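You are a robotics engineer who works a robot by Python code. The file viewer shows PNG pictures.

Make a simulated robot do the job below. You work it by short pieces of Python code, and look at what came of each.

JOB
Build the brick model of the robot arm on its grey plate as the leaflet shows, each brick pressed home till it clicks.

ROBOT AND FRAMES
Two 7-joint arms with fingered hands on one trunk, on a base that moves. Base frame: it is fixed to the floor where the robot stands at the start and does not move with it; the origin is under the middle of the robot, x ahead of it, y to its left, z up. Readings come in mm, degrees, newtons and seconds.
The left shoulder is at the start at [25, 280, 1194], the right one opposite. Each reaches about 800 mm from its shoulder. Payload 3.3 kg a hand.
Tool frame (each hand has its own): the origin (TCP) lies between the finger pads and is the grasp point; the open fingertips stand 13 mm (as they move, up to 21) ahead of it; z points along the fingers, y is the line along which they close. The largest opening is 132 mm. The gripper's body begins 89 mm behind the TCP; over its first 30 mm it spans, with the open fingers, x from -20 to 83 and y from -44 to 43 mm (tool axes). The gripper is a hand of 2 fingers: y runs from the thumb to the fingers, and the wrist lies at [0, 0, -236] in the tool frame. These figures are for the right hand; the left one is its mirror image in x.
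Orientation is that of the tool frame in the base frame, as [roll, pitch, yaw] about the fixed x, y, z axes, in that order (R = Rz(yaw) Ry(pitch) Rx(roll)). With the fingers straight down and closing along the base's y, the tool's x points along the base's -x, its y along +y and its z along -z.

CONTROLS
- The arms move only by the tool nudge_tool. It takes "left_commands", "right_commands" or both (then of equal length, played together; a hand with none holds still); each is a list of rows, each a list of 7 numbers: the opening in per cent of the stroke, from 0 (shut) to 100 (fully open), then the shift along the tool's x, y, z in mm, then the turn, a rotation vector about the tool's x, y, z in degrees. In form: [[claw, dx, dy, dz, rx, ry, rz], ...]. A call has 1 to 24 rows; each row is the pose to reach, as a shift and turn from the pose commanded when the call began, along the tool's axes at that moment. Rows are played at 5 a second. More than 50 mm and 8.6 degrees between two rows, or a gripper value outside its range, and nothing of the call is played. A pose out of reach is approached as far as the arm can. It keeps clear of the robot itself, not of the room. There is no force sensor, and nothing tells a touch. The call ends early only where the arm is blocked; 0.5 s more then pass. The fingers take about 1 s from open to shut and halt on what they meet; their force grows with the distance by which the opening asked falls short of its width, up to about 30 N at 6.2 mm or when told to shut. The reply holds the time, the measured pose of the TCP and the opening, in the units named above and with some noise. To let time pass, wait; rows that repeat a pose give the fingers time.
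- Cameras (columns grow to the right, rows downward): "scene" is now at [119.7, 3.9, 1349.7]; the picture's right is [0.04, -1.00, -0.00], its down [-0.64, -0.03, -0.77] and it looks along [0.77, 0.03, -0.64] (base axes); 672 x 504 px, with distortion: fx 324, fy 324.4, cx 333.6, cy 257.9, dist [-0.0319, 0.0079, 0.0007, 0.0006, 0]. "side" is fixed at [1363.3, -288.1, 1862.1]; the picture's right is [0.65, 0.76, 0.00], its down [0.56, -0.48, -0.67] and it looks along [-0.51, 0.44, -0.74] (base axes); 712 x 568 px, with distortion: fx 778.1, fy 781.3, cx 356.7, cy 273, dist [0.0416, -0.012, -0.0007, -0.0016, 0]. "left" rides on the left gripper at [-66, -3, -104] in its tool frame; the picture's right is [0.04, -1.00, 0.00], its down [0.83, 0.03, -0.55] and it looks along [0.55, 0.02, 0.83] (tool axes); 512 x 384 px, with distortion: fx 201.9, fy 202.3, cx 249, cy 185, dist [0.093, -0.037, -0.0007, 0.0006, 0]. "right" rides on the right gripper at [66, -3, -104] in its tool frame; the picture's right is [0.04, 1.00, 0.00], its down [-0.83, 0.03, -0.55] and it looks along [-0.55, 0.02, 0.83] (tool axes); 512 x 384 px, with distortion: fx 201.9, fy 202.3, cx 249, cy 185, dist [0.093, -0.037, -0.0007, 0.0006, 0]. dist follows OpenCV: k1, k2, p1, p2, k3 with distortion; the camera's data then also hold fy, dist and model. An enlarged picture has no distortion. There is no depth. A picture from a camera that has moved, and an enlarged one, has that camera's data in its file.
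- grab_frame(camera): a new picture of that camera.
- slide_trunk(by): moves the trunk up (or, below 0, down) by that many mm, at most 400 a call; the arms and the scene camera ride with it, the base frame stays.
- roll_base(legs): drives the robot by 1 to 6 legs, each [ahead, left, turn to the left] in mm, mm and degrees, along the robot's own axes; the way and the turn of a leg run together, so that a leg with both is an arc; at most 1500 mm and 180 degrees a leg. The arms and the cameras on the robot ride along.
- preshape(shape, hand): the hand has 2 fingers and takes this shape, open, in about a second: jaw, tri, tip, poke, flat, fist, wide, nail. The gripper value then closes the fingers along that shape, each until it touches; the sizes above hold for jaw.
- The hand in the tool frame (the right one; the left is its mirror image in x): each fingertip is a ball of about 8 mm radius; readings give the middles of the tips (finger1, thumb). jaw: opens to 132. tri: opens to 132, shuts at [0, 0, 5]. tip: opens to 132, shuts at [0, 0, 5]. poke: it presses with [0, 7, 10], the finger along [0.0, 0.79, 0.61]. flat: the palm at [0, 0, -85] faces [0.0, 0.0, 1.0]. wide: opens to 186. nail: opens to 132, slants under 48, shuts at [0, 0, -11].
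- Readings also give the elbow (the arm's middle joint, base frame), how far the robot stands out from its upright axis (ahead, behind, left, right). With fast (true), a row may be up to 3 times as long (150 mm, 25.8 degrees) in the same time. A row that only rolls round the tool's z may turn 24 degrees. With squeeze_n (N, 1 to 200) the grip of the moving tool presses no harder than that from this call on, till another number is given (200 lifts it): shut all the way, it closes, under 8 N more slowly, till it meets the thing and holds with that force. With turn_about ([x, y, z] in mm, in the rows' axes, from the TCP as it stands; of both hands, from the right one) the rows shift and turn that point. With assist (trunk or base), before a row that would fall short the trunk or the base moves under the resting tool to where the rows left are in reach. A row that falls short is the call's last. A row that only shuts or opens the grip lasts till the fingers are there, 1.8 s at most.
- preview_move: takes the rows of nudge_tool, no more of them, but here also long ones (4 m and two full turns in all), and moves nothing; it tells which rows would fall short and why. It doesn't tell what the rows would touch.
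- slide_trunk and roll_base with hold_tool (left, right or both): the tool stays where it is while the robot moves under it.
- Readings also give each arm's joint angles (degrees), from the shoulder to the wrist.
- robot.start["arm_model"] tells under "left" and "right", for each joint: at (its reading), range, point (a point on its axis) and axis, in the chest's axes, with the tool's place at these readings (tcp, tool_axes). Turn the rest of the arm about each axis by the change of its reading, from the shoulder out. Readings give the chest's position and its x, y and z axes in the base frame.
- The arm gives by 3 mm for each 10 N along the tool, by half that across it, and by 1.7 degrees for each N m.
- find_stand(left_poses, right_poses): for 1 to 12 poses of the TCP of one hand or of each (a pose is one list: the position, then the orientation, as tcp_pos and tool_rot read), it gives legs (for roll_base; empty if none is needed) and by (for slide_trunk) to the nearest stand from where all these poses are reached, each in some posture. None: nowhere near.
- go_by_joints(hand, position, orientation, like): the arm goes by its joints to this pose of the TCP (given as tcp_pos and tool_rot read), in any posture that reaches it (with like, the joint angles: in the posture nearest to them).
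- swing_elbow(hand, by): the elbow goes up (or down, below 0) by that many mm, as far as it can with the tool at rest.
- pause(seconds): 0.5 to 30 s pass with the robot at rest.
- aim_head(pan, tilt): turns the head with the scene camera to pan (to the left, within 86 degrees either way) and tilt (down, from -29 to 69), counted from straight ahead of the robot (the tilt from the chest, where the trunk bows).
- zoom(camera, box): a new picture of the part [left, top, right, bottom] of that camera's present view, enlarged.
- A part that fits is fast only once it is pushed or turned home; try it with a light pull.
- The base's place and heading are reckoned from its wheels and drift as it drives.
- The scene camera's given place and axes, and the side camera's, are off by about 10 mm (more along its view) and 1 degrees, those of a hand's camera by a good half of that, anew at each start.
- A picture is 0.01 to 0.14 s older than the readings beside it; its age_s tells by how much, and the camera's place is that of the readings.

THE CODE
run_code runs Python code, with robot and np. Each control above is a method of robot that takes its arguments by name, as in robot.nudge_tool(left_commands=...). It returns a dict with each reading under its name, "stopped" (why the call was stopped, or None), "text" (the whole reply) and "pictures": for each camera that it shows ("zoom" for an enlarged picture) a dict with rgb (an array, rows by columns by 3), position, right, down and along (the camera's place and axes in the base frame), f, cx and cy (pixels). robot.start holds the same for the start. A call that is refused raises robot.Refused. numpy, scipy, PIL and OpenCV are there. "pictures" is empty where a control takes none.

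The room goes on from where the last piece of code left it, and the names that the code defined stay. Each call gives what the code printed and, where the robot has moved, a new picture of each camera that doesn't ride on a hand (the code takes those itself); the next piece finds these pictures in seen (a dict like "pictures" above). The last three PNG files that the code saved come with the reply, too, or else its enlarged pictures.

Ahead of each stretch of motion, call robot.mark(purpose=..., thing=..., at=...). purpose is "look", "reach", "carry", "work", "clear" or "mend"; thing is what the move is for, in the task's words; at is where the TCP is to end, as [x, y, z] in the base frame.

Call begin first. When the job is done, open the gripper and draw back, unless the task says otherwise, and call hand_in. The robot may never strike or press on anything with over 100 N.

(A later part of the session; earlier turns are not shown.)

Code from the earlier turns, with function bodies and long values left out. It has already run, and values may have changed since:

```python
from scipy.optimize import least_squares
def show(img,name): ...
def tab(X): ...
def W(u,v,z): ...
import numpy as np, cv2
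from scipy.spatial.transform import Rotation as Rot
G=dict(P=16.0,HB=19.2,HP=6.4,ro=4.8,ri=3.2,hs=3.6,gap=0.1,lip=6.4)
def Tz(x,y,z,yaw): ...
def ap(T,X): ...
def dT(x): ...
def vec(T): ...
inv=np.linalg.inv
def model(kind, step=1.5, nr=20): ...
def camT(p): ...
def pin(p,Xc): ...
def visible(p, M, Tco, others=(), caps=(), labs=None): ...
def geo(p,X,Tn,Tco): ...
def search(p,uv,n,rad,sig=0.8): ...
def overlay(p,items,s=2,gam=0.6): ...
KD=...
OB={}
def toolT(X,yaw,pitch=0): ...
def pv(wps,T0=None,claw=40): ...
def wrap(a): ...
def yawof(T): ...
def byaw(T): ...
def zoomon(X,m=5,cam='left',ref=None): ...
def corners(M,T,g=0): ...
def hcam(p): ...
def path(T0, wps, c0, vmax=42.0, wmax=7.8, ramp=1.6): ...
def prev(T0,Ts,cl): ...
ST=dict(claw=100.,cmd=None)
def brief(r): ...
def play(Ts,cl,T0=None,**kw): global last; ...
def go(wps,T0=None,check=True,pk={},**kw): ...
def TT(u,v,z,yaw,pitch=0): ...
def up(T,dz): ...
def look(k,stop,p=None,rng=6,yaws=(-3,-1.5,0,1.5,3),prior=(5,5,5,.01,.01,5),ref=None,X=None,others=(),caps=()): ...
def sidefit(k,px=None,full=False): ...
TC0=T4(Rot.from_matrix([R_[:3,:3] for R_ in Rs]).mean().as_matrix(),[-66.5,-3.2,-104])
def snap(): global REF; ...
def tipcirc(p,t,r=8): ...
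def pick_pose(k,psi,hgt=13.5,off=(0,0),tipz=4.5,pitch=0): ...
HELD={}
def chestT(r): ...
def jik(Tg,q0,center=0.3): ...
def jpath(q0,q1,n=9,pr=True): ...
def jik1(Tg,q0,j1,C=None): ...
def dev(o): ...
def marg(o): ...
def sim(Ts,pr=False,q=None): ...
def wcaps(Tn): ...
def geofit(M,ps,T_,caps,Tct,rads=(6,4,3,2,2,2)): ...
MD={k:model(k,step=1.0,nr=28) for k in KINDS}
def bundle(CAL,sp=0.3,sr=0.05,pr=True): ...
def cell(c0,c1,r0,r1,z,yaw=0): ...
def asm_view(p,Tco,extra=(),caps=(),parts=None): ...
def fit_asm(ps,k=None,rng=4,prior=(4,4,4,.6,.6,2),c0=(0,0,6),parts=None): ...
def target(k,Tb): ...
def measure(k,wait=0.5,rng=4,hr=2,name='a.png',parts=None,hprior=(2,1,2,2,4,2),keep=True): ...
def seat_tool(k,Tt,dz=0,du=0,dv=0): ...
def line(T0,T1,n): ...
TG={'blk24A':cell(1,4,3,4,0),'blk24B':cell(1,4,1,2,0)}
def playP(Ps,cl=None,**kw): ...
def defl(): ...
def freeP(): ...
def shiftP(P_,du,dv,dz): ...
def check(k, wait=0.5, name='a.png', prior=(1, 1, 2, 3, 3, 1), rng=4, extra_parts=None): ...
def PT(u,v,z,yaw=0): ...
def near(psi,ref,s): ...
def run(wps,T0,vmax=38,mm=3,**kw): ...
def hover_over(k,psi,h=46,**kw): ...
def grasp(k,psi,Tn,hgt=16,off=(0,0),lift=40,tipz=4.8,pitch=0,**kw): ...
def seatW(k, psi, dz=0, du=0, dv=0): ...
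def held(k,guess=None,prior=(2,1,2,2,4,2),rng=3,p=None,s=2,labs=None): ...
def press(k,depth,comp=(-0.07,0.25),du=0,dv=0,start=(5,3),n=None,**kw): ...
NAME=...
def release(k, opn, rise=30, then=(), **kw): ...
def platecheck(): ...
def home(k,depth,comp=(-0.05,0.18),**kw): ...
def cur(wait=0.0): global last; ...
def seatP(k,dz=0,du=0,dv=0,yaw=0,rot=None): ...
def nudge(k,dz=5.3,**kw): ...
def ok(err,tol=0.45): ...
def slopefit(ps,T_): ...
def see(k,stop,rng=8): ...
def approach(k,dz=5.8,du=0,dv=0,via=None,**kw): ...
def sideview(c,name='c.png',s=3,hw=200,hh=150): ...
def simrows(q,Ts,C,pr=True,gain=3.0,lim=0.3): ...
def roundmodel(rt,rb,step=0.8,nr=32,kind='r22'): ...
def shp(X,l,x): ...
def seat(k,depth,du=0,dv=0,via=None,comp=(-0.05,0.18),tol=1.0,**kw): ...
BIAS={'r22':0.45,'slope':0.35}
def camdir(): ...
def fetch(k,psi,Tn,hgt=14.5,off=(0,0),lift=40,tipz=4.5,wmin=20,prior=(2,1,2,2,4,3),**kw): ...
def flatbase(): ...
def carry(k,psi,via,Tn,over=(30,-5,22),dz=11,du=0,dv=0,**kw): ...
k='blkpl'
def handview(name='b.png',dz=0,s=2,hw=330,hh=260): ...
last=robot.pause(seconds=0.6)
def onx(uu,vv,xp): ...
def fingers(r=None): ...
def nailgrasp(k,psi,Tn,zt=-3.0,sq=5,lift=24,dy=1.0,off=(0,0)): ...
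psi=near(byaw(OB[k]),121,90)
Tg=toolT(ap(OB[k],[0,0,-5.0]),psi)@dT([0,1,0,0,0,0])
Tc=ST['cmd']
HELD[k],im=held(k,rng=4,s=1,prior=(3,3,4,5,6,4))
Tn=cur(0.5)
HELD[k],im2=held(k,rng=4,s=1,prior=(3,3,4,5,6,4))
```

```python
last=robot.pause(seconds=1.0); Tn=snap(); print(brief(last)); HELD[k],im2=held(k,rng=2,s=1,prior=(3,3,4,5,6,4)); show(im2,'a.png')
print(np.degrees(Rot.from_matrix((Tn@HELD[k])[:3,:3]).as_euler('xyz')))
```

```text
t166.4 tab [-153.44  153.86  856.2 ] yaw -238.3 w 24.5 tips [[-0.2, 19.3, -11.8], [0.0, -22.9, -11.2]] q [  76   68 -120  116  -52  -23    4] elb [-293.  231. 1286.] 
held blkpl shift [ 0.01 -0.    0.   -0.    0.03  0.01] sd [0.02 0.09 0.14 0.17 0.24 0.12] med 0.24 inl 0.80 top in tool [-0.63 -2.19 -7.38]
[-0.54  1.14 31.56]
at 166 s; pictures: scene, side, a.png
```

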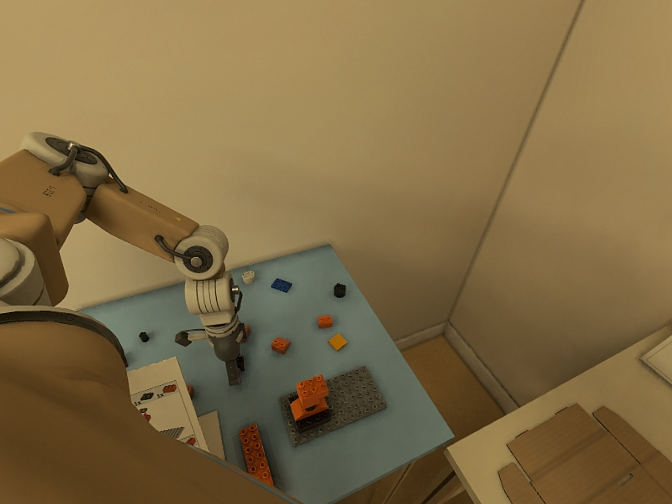

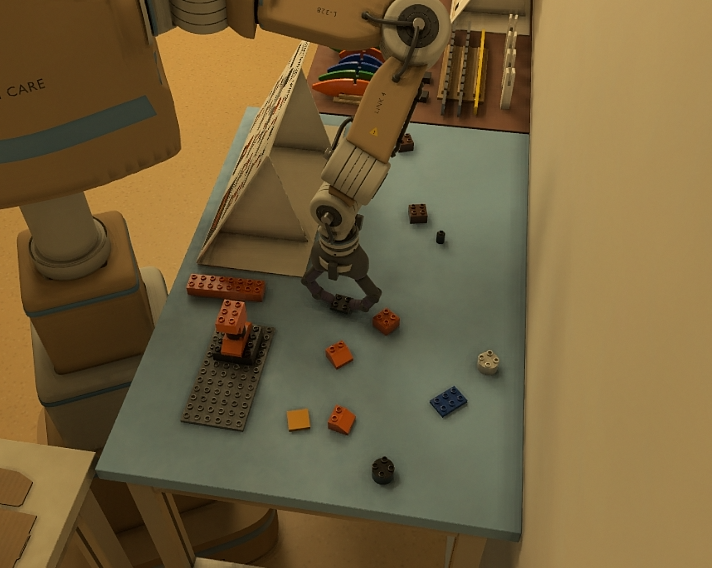

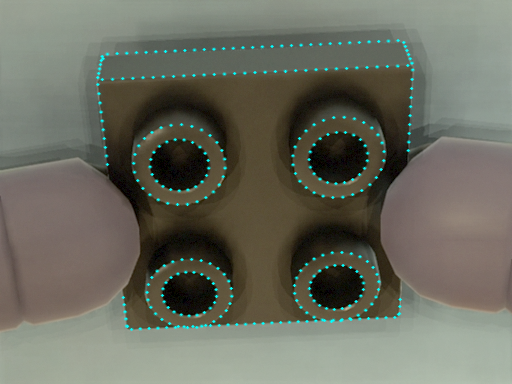

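```python
OB['base']=Tz(*W(4.3,6.3,850.8),-50.5)
Tn,Tt,err=carry(k,130,[up(Tn,42),TT(-100,105,962,126)],Tn,over=(27,-10,28))
```

```text
plan 9 rows, margins [ 75.  50.  28.  11.   9.  93. 103.] res 0.1 elbow 1288.0 end [  94.   27. -112.  127.  -73.  -10.   69.] None
9 rows; t168.6 tab [-26.9    4.89 962.2 ] yaw -230.5 w 23.9 tips [[-0.1, 20.1, -10.7], [0.2, -22.0, -11.7]] q [  95   27 -115  128  -71  -10   69] elb [ -97.  169. 1344.]  err [ 0.29 -0.02  0.97 -0.17 -0.03  0.09]
held blkpl shift [-1.33 -0.37 -0.78  0.11 -2.94 -0.03] sd [0.02 0.08 0.13 0.18 0.26 0.13] med 0.32 inl 0.75 top in tool [-0.25 -0.85 -6.63]
asm shift [ 0.13  0.96  0.72 -0.15  0.   -0.09] sd [0.03 0.03 0.07 0.02 0.02 0.02] med 0.26 inl 0.77 n 2621
>> blkpl off seat (u,v,z,ru,rv,rz): [ 0.7  -2.06  8.91  2.97  0.04 -0.06]
at 169 s; pictures: scene, side, a.png
```

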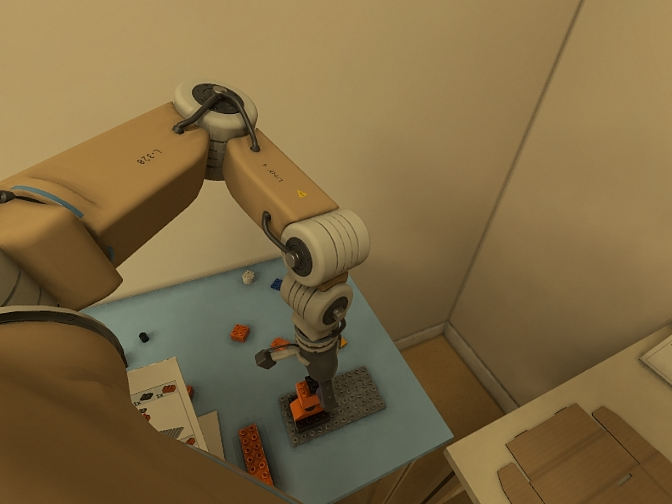

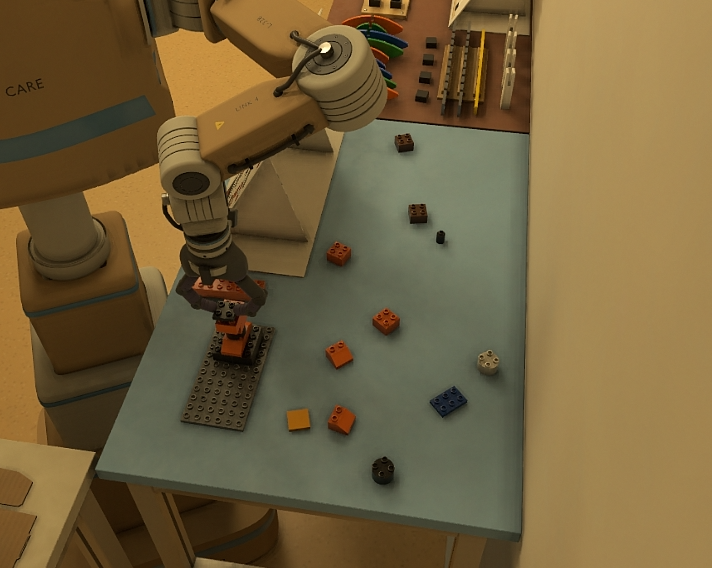

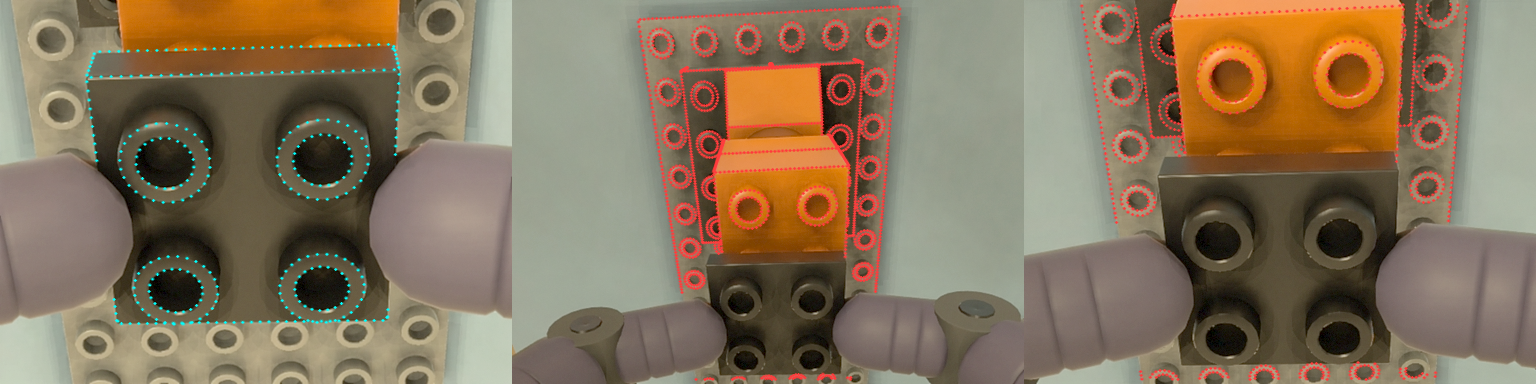

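```python
err=seat(k,7.0,comp=(-0.13,0.15),hprior=(2,2,3,4,5,3))
sideview(TG[k][:3,3])
```

```text
2 rows; t170.6 tab [-28.12   6.99 959.7 ] yaw -230.5 w 22.2 tips [[0.5, 19.7, -10.1], [0.1, -21.7, -10.8]] q [  94   31 -115  127  -68  -10   64] elb [-106.  183. 1341.]  err [-1.02 -0.15 -0.19 -0.14 -0.09 -0.06]
held blkpl shift [ 0.19  0.05 -0.33 -0.04 -0.31 -0.03] sd [0.02 0.08 0.13 0.17 0.25 0.12] med 0.32 inl 0.77 top in tool [-0.3  -1.05 -6.31]
asm shift [ 0.12 -0.34 -0.18  0.04  0.11  0.02] sd [0.03 0.03 0.07 0.02 0.02 0.02] med 0.26 inl 0.83 n 2676
>> blkpl off seat (u,v,z,ru,rv,rz): [-0.34  0.95  5.99  0.49  0.15 -0.1 ]
   tool minus command (u,v,z): [-0.54  0.72  0.51] rot [-0.07  0.15 -0.  ] plate [  4.35   6.69 851.27] -50.56
1 rows; t171.4 tab [-28.13   4.37 958.2 ] yaw -230.6 w 22.2 tips [[0.5, 19.7, -10.1], [0.1, -21.7, -10.8]] q [  94   30 -115  127  -68  -10   64] elb [-108.  181. 1339.]  err [-1.13  1.87  1.02 -0.1   0.18  0.07]
held blkpl shift [ 0.03  0.12  0.19 -0.15 -0.12  0.05] sd [0.02 0.08 0.13 0.16 0.24 0.12] med 0.26 inl 0.73 top in tool [-0.42 -1.07 -6.5 ]
asm shift [ 0.01 -0.08  0.08 -0.07 -0.17  0.06] sd [0.03 0.03 0.07 0.02 0.02 0.02] med 0.26 inl 0.82 n 2633
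>> blkpl off seat (u,v,z,ru,rv,rz): [-0.3  -0.04  5.8   0.62  0.   -0.07]
   tool minus command (u,v,z): [-0.45 -0.07  0.3 ] rot [ 0.   -0.   -0.03] plate [  4.65   6.51 851.44] -50.50
5 rows; t173.2 tab [-26.66   5.47 950.4 ] yaw -230.6 w 25.2 tips [[-0.2, 19.7, -11.8], [-0.4, -21.8, -12.4]] q [  92   30 -115  125  -68  -11   63] elb [-106.  179. 1335.]  err [ 0.93  1.63 -3.61  0.34  0.1   0.1 ]
held blkpl shift [ 0.3  -0.41  1.04 -0.27  0.45  0.09] sd [0.03 0.08 0.14 0.17 0.29 0.14] med 0.35 inl 0.75 top in tool [-0.02 -1.33 -7.56]
asm shift [ 1.01  0.39 -0.29 -0.01  0.05 -0.06] sd [0.03 0.02 0.06 0.02 0.02 0.02] med 0.29 inl 0.82 n 2764
>> blkpl off seat (u,v,z,ru,rv,rz): [ 0.94  0.   -1.34  0.2  -0.52 -0.01]
   tool minus command (u,v,z): [ 1.03 -1.12  4.6 ] rot [ 0.4  -0.25 -0.03] plate [  5.58   6.83 851.12] -50.56
at 173 s; pictures: scene, side, b.png, a.png, c.png
```

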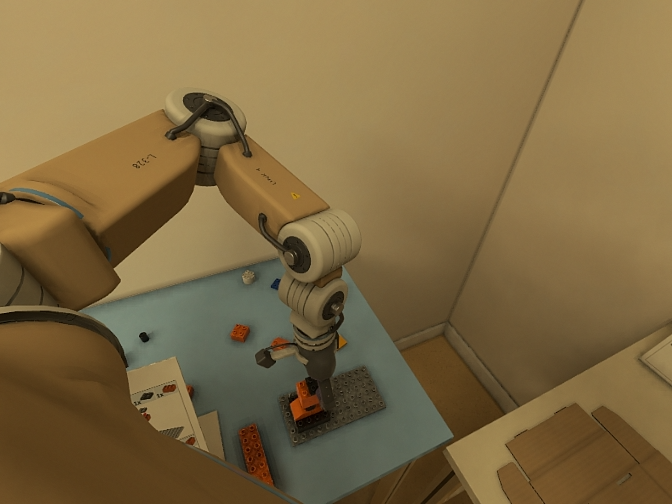

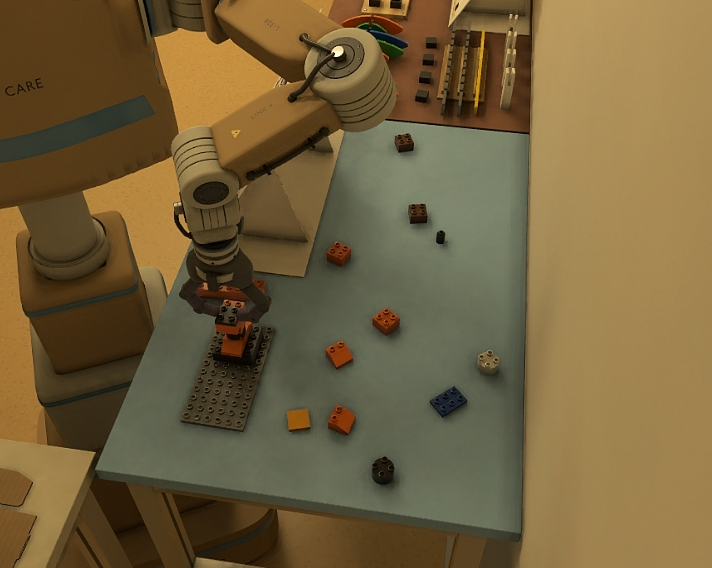

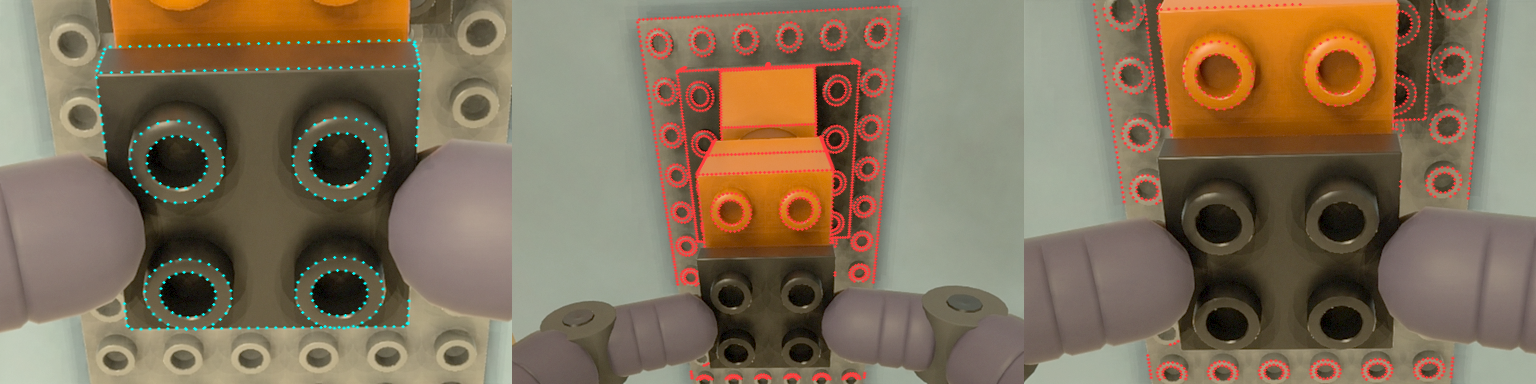

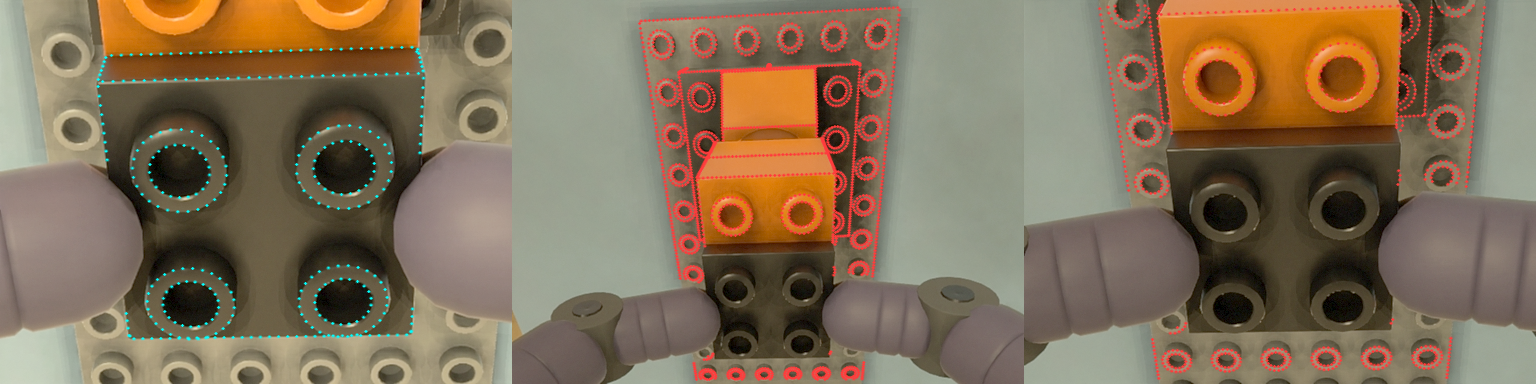

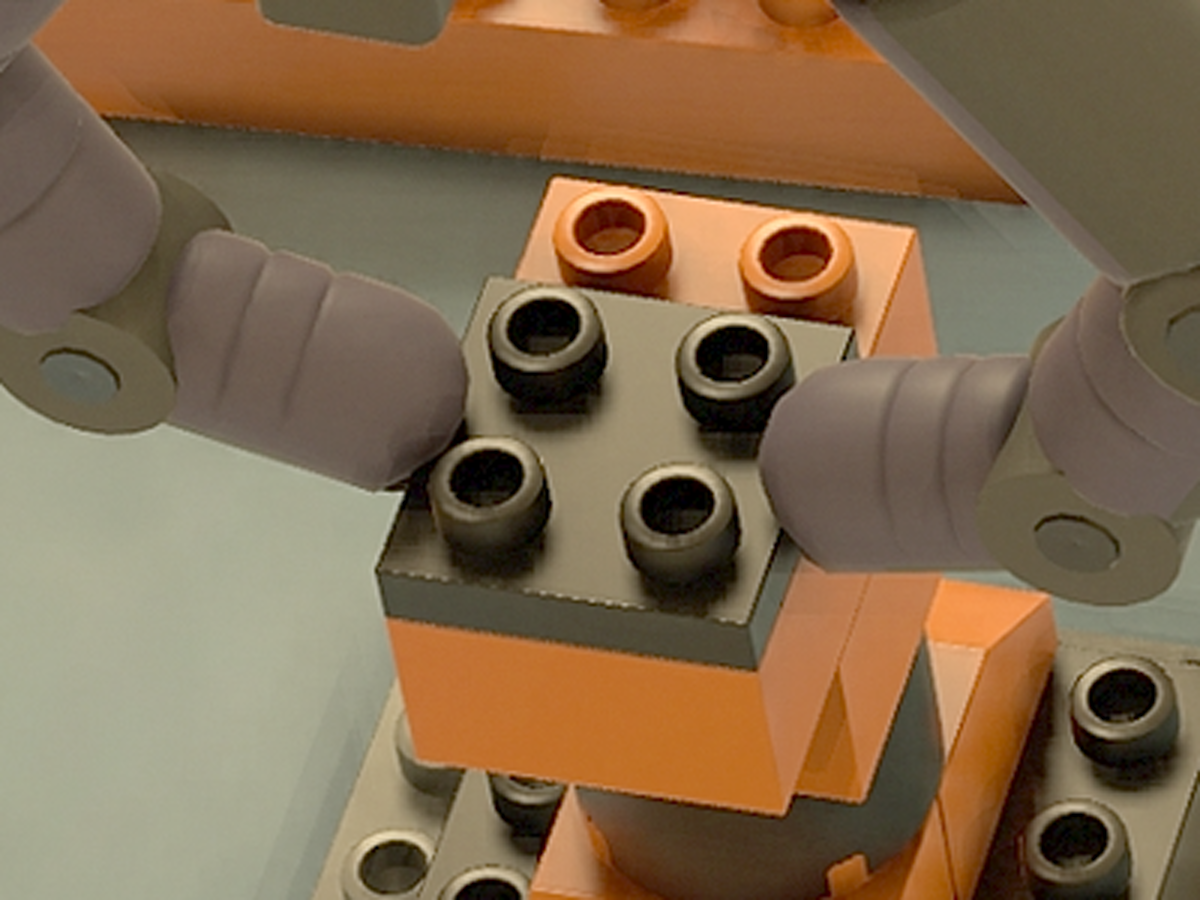

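```python
p=zoomon(corners(MD['p22'],Tn@HELD[k],0),ref=REF,m=0) if False else None
Tn=snap(); p=zoomon(corners(MD['p22'],Tn@HELD[k],0),ref=REF,m=1); Tcw=inv(hcam(p)); caps=[(ap(Tcw,A),ap(Tcw,B),r_) for A,B,r_ in wcaps(Tn)]
Tseat=target(k,Tn@HELD[k]); M=model('p22',step=0.6,nr=48)
x=geofit(M,[p],Tn@HELD[k],caps,Tcw); print('free fit off seat',vec(inv(Tseat)@Tn@HELD[k]@dT(x[:6])))
# heights of the features when the plate is fixed at its seat in x, y
st=np.array(M['studs']); x=np.zeros(7)
def shp(X,l,x):
    Y=X.copy(); d=X[:,None,:2]-st[None]; j=np.linalg.norm(d,axis=2).argmin(1); d=d[np.arange(len(X)),j]; d/=np.linalg.norm(d,axis=1)[:,None]
    Y[l<2,2]+=x[0]; Y[l==2,2]+=x[1]; Y[l==4,2]+=x[2]; Y[l==0,:2]+=x[3]*d[l==0]; Y[l==1,:2]+=x[4]*d[l==1]; Y[l>=2,:2]*=1+x[5]/15.8; return Y
for rad in (8,6,4,3,2,2):
    i=visible(p,M,Tcw@Tseat,(),caps,labs=[0,1,2,4]); l=M['lab'][i]; uv,n=geo(p,shp(M['pts'][i],l,x),M['tan'][i],Tcw@Tseat); off,s_=search(p,uv,n,rad); q=uv+off[:,None]*n; w=np.minimum(s_/0.04,1)
    s=least_squares(lambda x:np.r_[((pin(p,ap(Tcw@Tseat,shp(M['pts'][i],l,x)))-q)*n).sum(1)*w,x[6]],x,loss='cauchy',f_scale=0.7); x=s.x
print('dz studs, top, bottom, ro, ri, half',x[:6],[round(float(np.median(np.abs(s.fun[:-1][l==j]))),2) for j in (0,1,2,4)])
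show(overlay(p,[(ap(Tcw@Tseat,shp(M['pts'][i],l,x))[::2],(0,255,255))],s=2),'c.png')
```

```text
hs,HB,ro,ri,half + [-0.13 -0.3   0.   -0.01 -0.09] pose [ 0.02  0.65  1.01  0.49  0.15 -0.04] [0.28, 0.19, 0.09, 1.15, 0.06]
free fit off seat [ 0.02 -0.28 -0.34 -0.03 -0.06 -0.06]
dz studs, top, bottom, ro, ri, half [-0.06  0.1   0.45 -0.   -0.02 -0.15] [0.41, 0.34, 0.17, 0.13]
at 173 s; pictures: c.png
```

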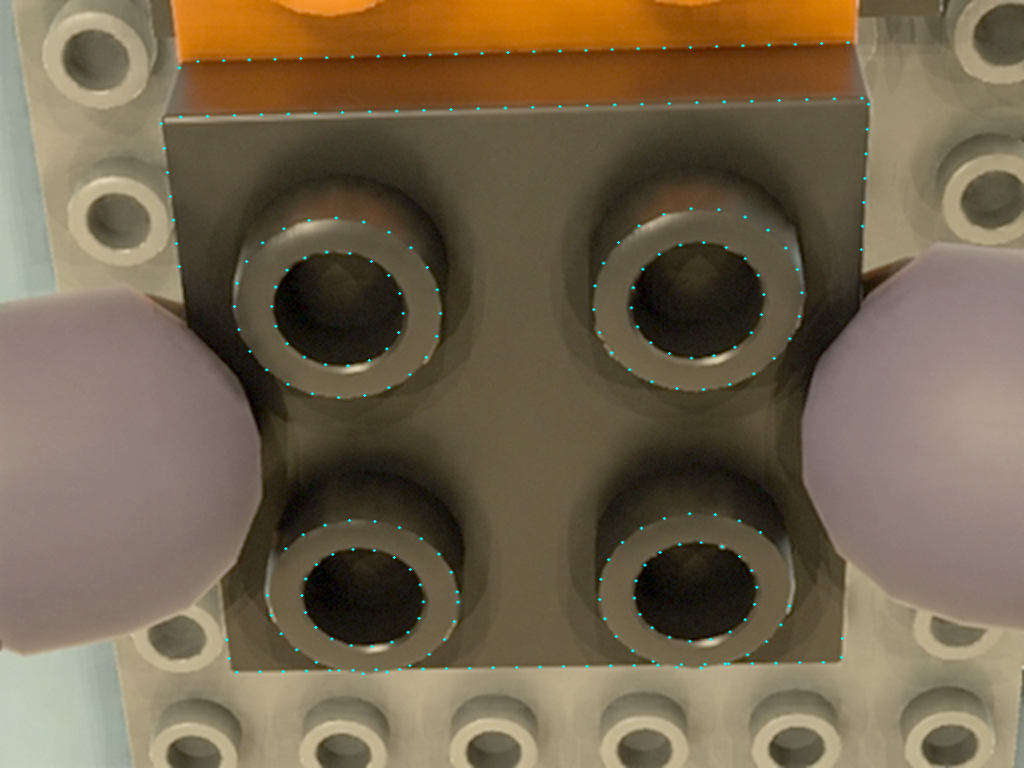

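```python
def platemodel(kind):
    g0=G['gap']; G['gap']=0.35; M=model(kind,step=0.8,nr=32); G['gap']=g0; M['pts'][M['lab']==4,2]+=0.4; return M
for kk in ('p22','p23','tile'): MD[kk]=platemodel(kk)
BIAS.update(p22=0.05,p23=0.05,tile=0.05)
HELD[k],im=held(k,rng=2,s=1); print(vec(inv(Tseat)@Tn@HELD[k]))
release(k,33,rise=24,then=[(TT(-50,70,978,120),40)],squeeze_n=200)
k='brownA'; psi=near(byaw(OB[k]),63,90); print(psi,tab(OB[k][:3,3]))
robot.mark(purpose="reach",thing=NAME[k],at=[float(x) for x in pick_pose(k,psi)[:3,3]])
last=robot.preshape(shape='jaw',hand='left'); print(brief(last)); ST['claw']=100.
r=run([(TT(-135,205,944,100),60),(TT(-340,275,942,80),40),(TT(-500,245,935,68),38),(hover_over(k,psi,hgt=16.5),38)],ST['cmd'])
Tn=see(k,19)
```

```text
held blkpl shift [ 0.02  0.65  0.92  0.4   0.21 -0.07] sd [0.02 0.07 0.11 0.17 0.23 0.11] med 0.28 inl 0.82 top in tool [-0.68 -1.32 -8.47]
[-0.   -0.24 -0.43 -0.11  0.   -0.08]
release plan [ 70.  53.  29.  15.  15. 104. 108.] None
8 rows; t175.7 tab [-52.9  69.4 978.1] yaw -239.7 w 52.1 tips [[0.2, 35.0, -8.1], [-0.1, -35.1, -8.4]] q [ 100   44 -117  130  -70   -8   45] elb [-168.  217. 1357.]  err [-2.74  1.13 -0.1  -0.   -0.1  -0.3 ]
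63.23507270988469 [-587.11  206.89  850.  ]
t176.6 tab [-52.94  69.04 978.1 ] yaw -239.7 w 126.4 tips [[-0.5, 74.7, 4.6], [0.1, -72.6, 4.7]] q [ 100   44 -117  130  -70   -8   45] elb [-169.  214. 1360.] 
plan 19 rows, margins [ 68.   9.  23.  16.  10. 106.  22.] res 0.1 elbow 1307.0 end [  86.  138. -122.   83.  -56.    7. -150.] None
19 rows; t181.6 tab [-587.9   204.79  916.8 ] yaw 63.3 w 50.6 tips [[0.0, 32.9, 4.5], [0.3, -33.8, 5.5]] q [  84  138 -124   84  -52    8 -148] elb [-558.   32. 1339.]  err [ 1.63  1.54  0.2  -0.   -0.3  -0.06]
pose err [-0.78  0.9   0.39  0.18 -0.25 -0.27]
brownA at [-586.89  208.96  851.67] yaw 63.49 moved [1.72 1.18 1.67] med 0.25 inl 0.78
at 182 s; pictures: scene, side, c.png
```

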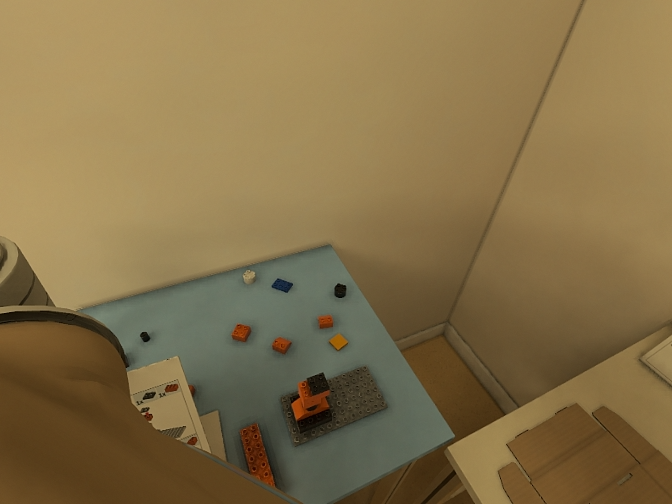

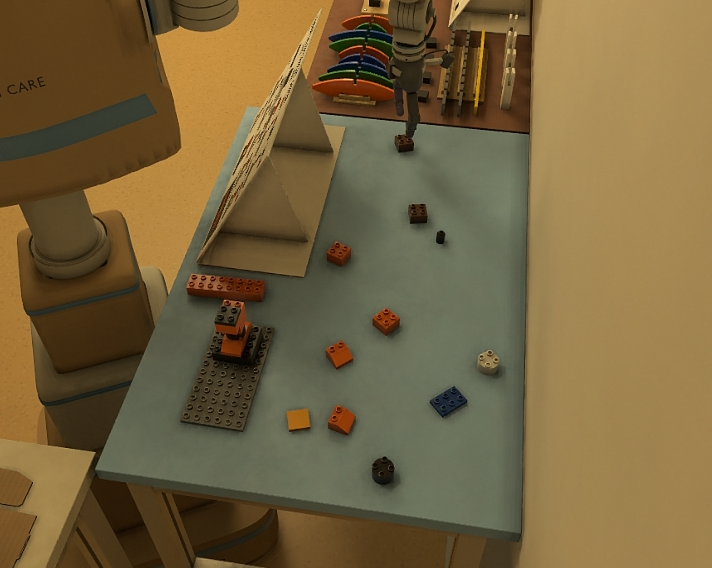

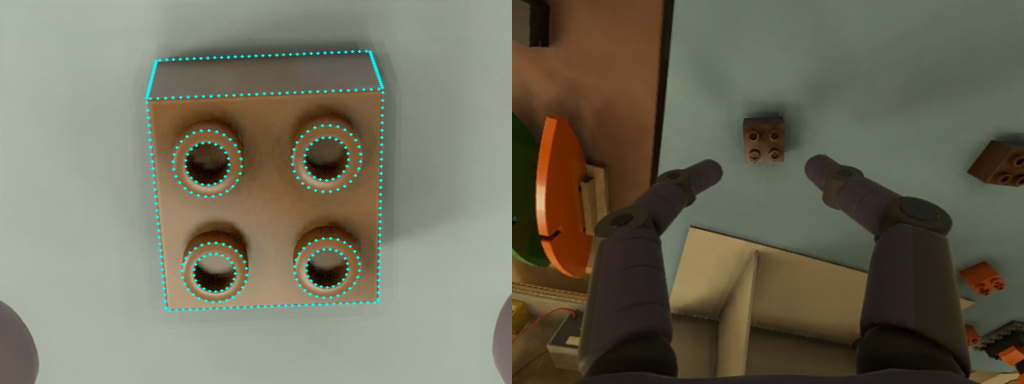

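```python
TG.update(brownA=cell(8,9,2,3,0),brownB=cell(8,9,2,3,1),white=cell(8,9,2,3,2),blue=cell(7,9,2,3,3),roundB=cell(8,9,2,3,3+1/3),or22B=cell(8,9,2,3,4+1/3),or28=cell(2,9,2,3,5+1/3),
          slopeC=cell(2,3,2,3,6+1/3,180),or22C=cell(4,5,2,3,6+1/3),slopeD=cell(6,7,2,3,6+1/3,0),yellow=cell(4,5,2,3,7+1/3),blk11=cell(9,9,2,2,6+1/3))
OB['base']=Tz(*W(4.8,6.6,850.9),-50.55)
Tn=fetch(k,near(byaw(OB[k]),63,90),Tn,hgt=17)
Tn,Tt,err=carry(k,-50,[TT(-490,245,938,55),TT(-330,272,944,35),TT(-130,225,944,0),TT(20,130,935,-35)],Tn,over=(34,2,25))
```

```text
grasp plan [ 78.  10.  13.  61.  32. 106.  23.] None
10 rows; t185.9 tab [-585.91  208.35  912.5 ] yaw 63.3 w 28.2 tips [[-0.4, 22.0, 4.6], [0.1, -19.1, 4.1]] q [  84  136 -125   83  -51    9 -146] elb [-558.   45. 1342.]  err [ 0.95 -0.66  0.67 -0.3   0.1   0.19]
held brownA shift [-0.23  0.79  0.4  -1.    0.53 -0.07] sd [0.06 0.02 0.11 0.2  0.11 0.11] med 0.26 inl 0.82 top in tool [0.23 0.79 1.9 ]
plan 23 rows, margins [ 85.  12.  23.  34.  11. 102.  27.] res 0.1 elbow 1272.0 end [  80.   19. -109.   96.  -69.  -13. -133.] None
23 rows; t191.4 tab [ 51.15   1.8  890.2 ] yaw -50.9 w 28.2 tips [[0.1, 21.3, 3.8], [-0.2, -19.3, 3.7]] q [  80   20 -108   98  -70  -15 -132] elb [ -73.  140. 1274.]  err [ 1.78 -3.06 -0.88 -0.29 -0.08  0.41]
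held brownA shift [ 0.31 -0.07 -0.1  -0.37 -0.2   0.09] sd [0.06 0.02 0.12 0.2  0.11 0.12] med 0.28 inl 0.84 top in tool [-0.08  0.72  2.01]
asm shift [ 0.46 -0.21  1.02  0.15  0.04  0.02] sd [0.03 0.02 0.07 0.1  0.07 0.03] med 0.24 inl 0.85 n 1363
>> brownA off seat (u,v,z,ru,rv,rz): [-1.78 -1.23 12.64 -0.38 -0.34 -0.26]
at 192 s; pictures: scene, side, b.png, a.png
```

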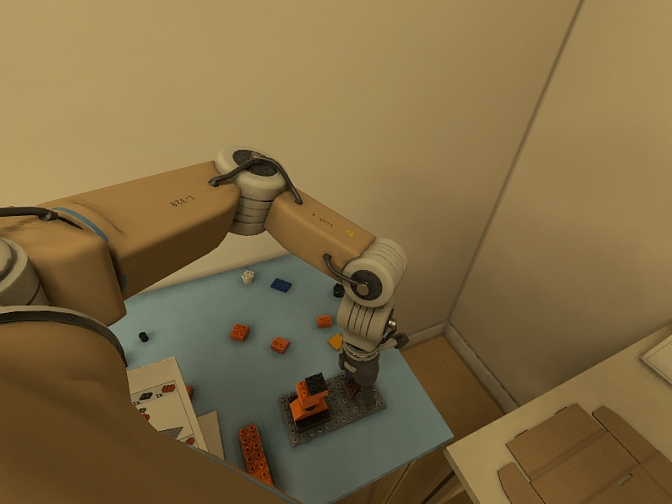

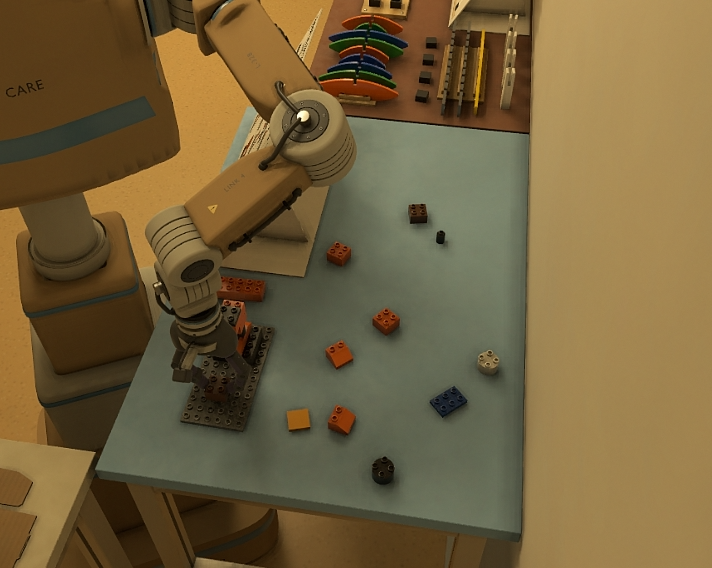

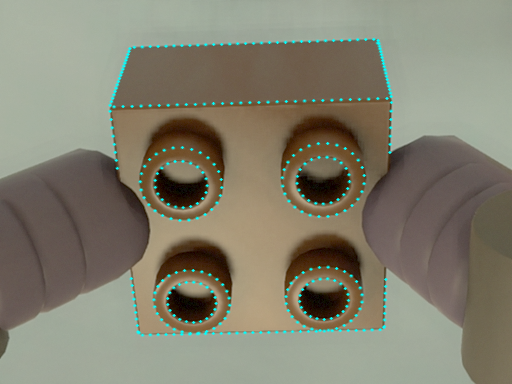

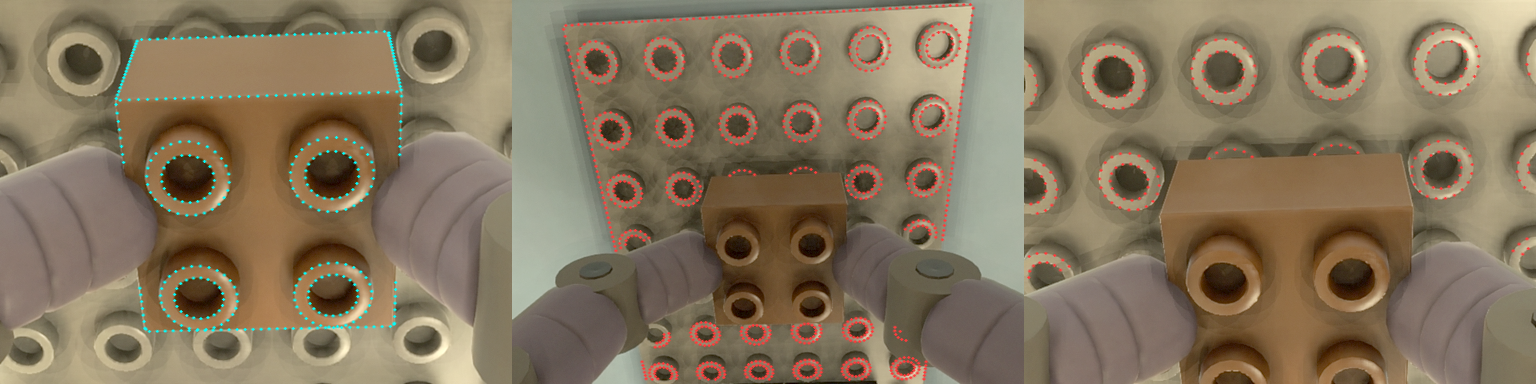

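```python
err=seat(k,8.5,comp=(-0.07,0.14))
sideview(TG[k][:3,3])
```

```text
2 rows; t192.8 tab [ 53.21   2.67 884.7 ] yaw -50.3 w 28.2 tips [[0.1, 21.3, 3.8], [-0.2, -19.3, 3.7]] q [  79   19 -109   97  -69  -15 -132] elb [ -75.  138. 1269.]  err [-0.46 -2.1   0.58 -0.07 -0.06 -0.26]
held brownA shift [-0.01  0.01 -0.05  0.01 -0.03  0.03] sd [0.06 0.02 0.11 0.2  0.11 0.11] med 0.25 inl 0.84 top in tool [-0.06  0.72  2.06]
asm shift [ 0.92  0.59 -1.37  0.01 -0.01  0.08] sd [0.03 0.02 0.06 0.09 0.07 0.03] med 0.23 inl 0.88 n 1365
>> brownA off seat (u,v,z,ru,rv,rz): [-0.15 -0.22  5.66 -0.43 -0.37  0.27]
   tool minus command (u,v,z): [ 0.1  -0.21 -0.09] rot [-0.05  0.01  0.24] plate [  6.18   6.89 850.58] -50.44
6 rows; t194.8 tab [ 54.11   3.88 879.5 ] yaw -50.9 w 30.8 tips [[0.2, 21.8, 4.0], [-1.0, -19.2, 3.2]] q [  78   19 -109   95  -68  -15 -134] elb [ -72.  139. 1264.]  err [-1.03 -2.34 -9.84 -0.11 -0.08  0.4 ]
held brownA shift [-0.13  0.89  2.58 -0.32  1.05  0.15] sd [0.06 0.02 0.11 0.2  0.11 0.11] med 0.24 inl 0.87 top in tool [ 0.05  1.67 -0.51]
asm shift [-0.45  0.12  1.67  0.09 -0.01 -0.1 ] sd [0.03 0.02 0.07 0.1  0.07 0.03] med 0.24 inl 0.85 n 1302
>> brownA off seat (u,v,z,ru,rv,rz): [ 0.12  0.83  3.7  -0.72  0.53 -0.11]
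   tool minus command (u,v,z): [ 1.32 -0.99  9.62] rot [ 0.02 -0.15 -0.26] plate [  5.74   7.11 852.24] -50.54
at 195 s; pictures: scene, side, b.png, a.png, c.png
```

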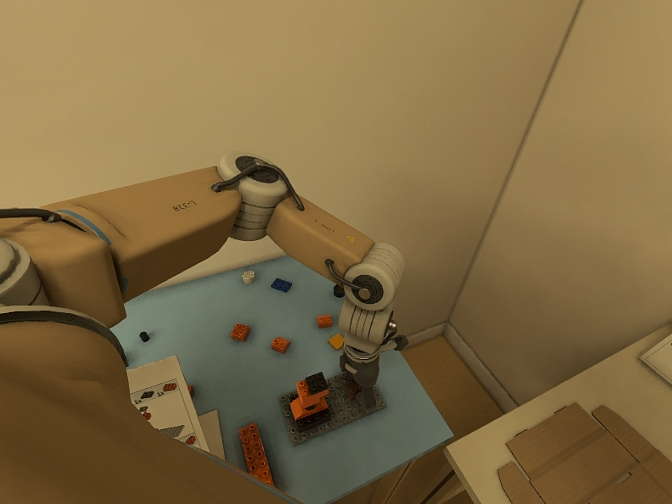

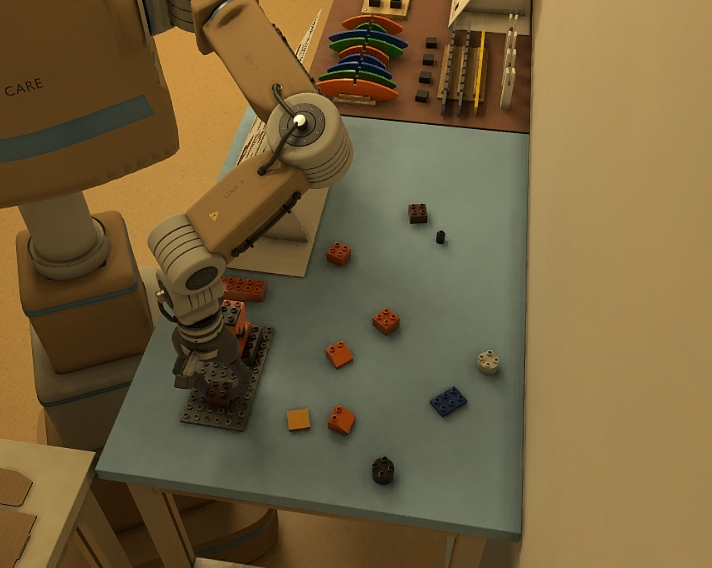

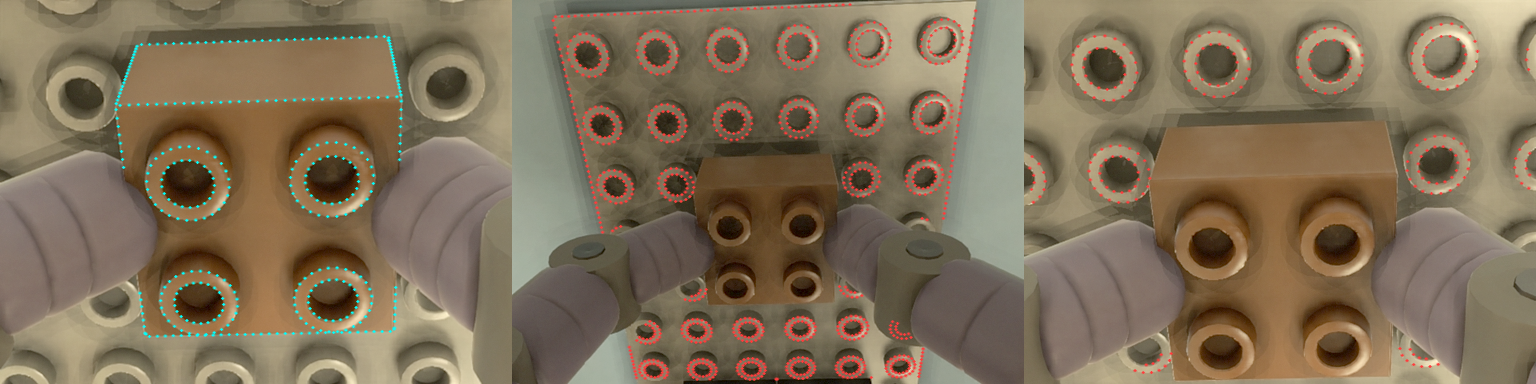

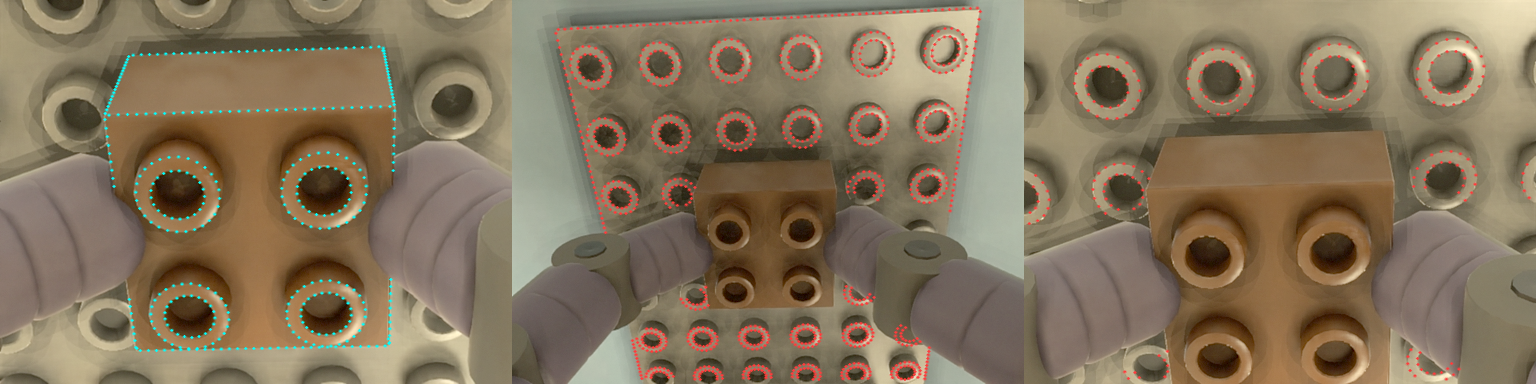

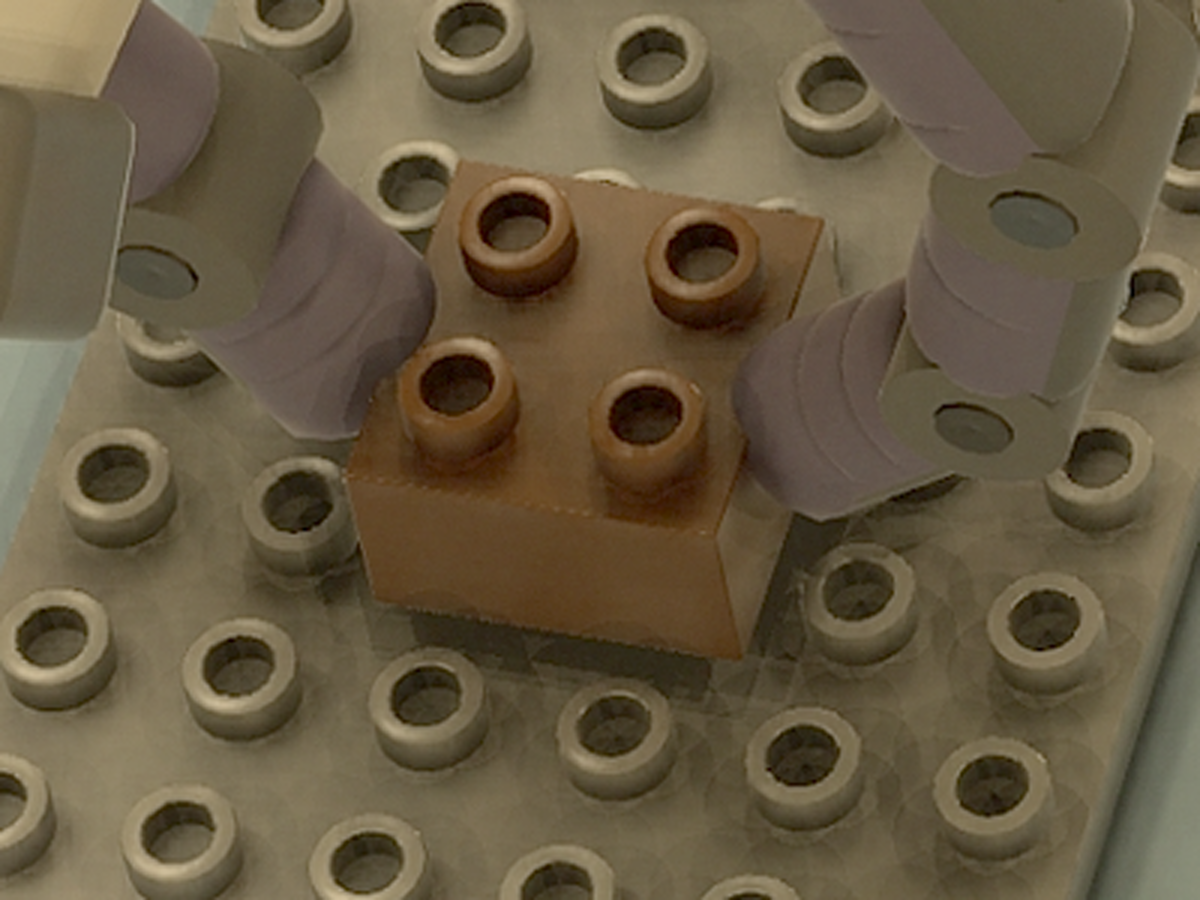

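```python
def retry(k,depth,comp=(-0.05,0.14),**kw):
    robot.mark(purpose="mend",thing=NAME.get(k,NAME[KD[k]]),at=[float(x) for x in (OB['base']@seatP(k))[:3,3]])
    Pn=inv(OB['base'])@camT(REF)@inv(TC0); Pc=ST['cmdP']; b=-0.2*camdir()
    P1=Pc.copy(); P1[:3,3]=Pn[:3,3]+[0,0,1.0]; P2=Pc.copy(); P2[:3,3]=seatP(k,6.3,b[0],b[1],rot=0)[:3,3]
    playP([P1,P2]); Tn,Tt,err=measure(k,name='b.png',**kw); defl()
    if not ok(err,0.9): err=nudge(k,name='b.png',**kw)
    if ok(err,0.9): return home(k,depth,comp,wait=0,**kw)
    print('NOT PRESSED'); return err
err=retry(k,8.5,comp=(-0.08,0.1))
sideview(TG[k][:3,3])
```

```text
2 rows; t195.7 tab [ 54.8    2.23 881.3 ] yaw -50.8 w 30.4 tips [[0.2, 21.8, 4.0], [-1.0, -19.2, 3.2]] q [  78   19 -109   96  -69  -15 -133] elb [ -71.  139. 1266.]  err [-1.13 -2.44  2.24  0.18  0.03  0.2 ]
held brownA shift [ 0.14 -0.44 -1.76  0.05 -0.91 -0.13] sd [0.06 0.02 0.11 0.19 0.11 0.11] med 0.23 inl 0.90 top in tool [-0.05  1.17  1.24]
asm shift [ 0.15 -1.32 -1.18 -0.08  0.04  0.01] sd [0.03 0.02 0.06 0.09 0.06 0.03] med 0.24 inl 0.87 n 1397
>> brownA off seat (u,v,z,ru,rv,rz): [ 0.92  0.37  4.3  -0.77 -0.16 -0.19]
   tool minus command (u,v,z): [ 0.82  0.86 -0.24] rot [-0.06  0.06 -0.22] plate [  5.86   5.78 851.09] -50.53
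1 rows; t196.7 tab [ 52.58   1.63 882.1 ] yaw -50.8 w 30.4 tips [[0.2, 21.8, 4.0], [-1.0, -19.2, 3.2]] q [  78   19 -109   97  -69  -15 -132] elb [ -71.  136. 1265.]  err [ 0.87 -2.09  0.99  0.04 -0.17 -0.02]
held brownA shift [-0.09  0.03 -0.24  0.    0.01 -0.01] sd [0.06 0.02 0.11 0.19 0.11 0.11] med 0.24 inl 0.86 top in tool [0.04 1.19 1.48]
asm shift [-0.63  1.08  0.49  0.02 -0.07 -0.04] sd [0.03 0.02 0.06 0.1  0.07 0.03] med 0.22 inl 0.85 n 1343
>> brownA off seat (u,v,z,ru,rv,rz): [-0.41 -0.96  5.11 -0.32 -0.27 -0.21]
   tool minus command (u,v,z): [-0.11 -0.96  0.05] rot [-0.07 -0.12 -0.01] plate [  5.26   6.91 851.53] -50.57
NOT PRESSED
at 197 s; pictures: scene, side, b.png, c.png
```

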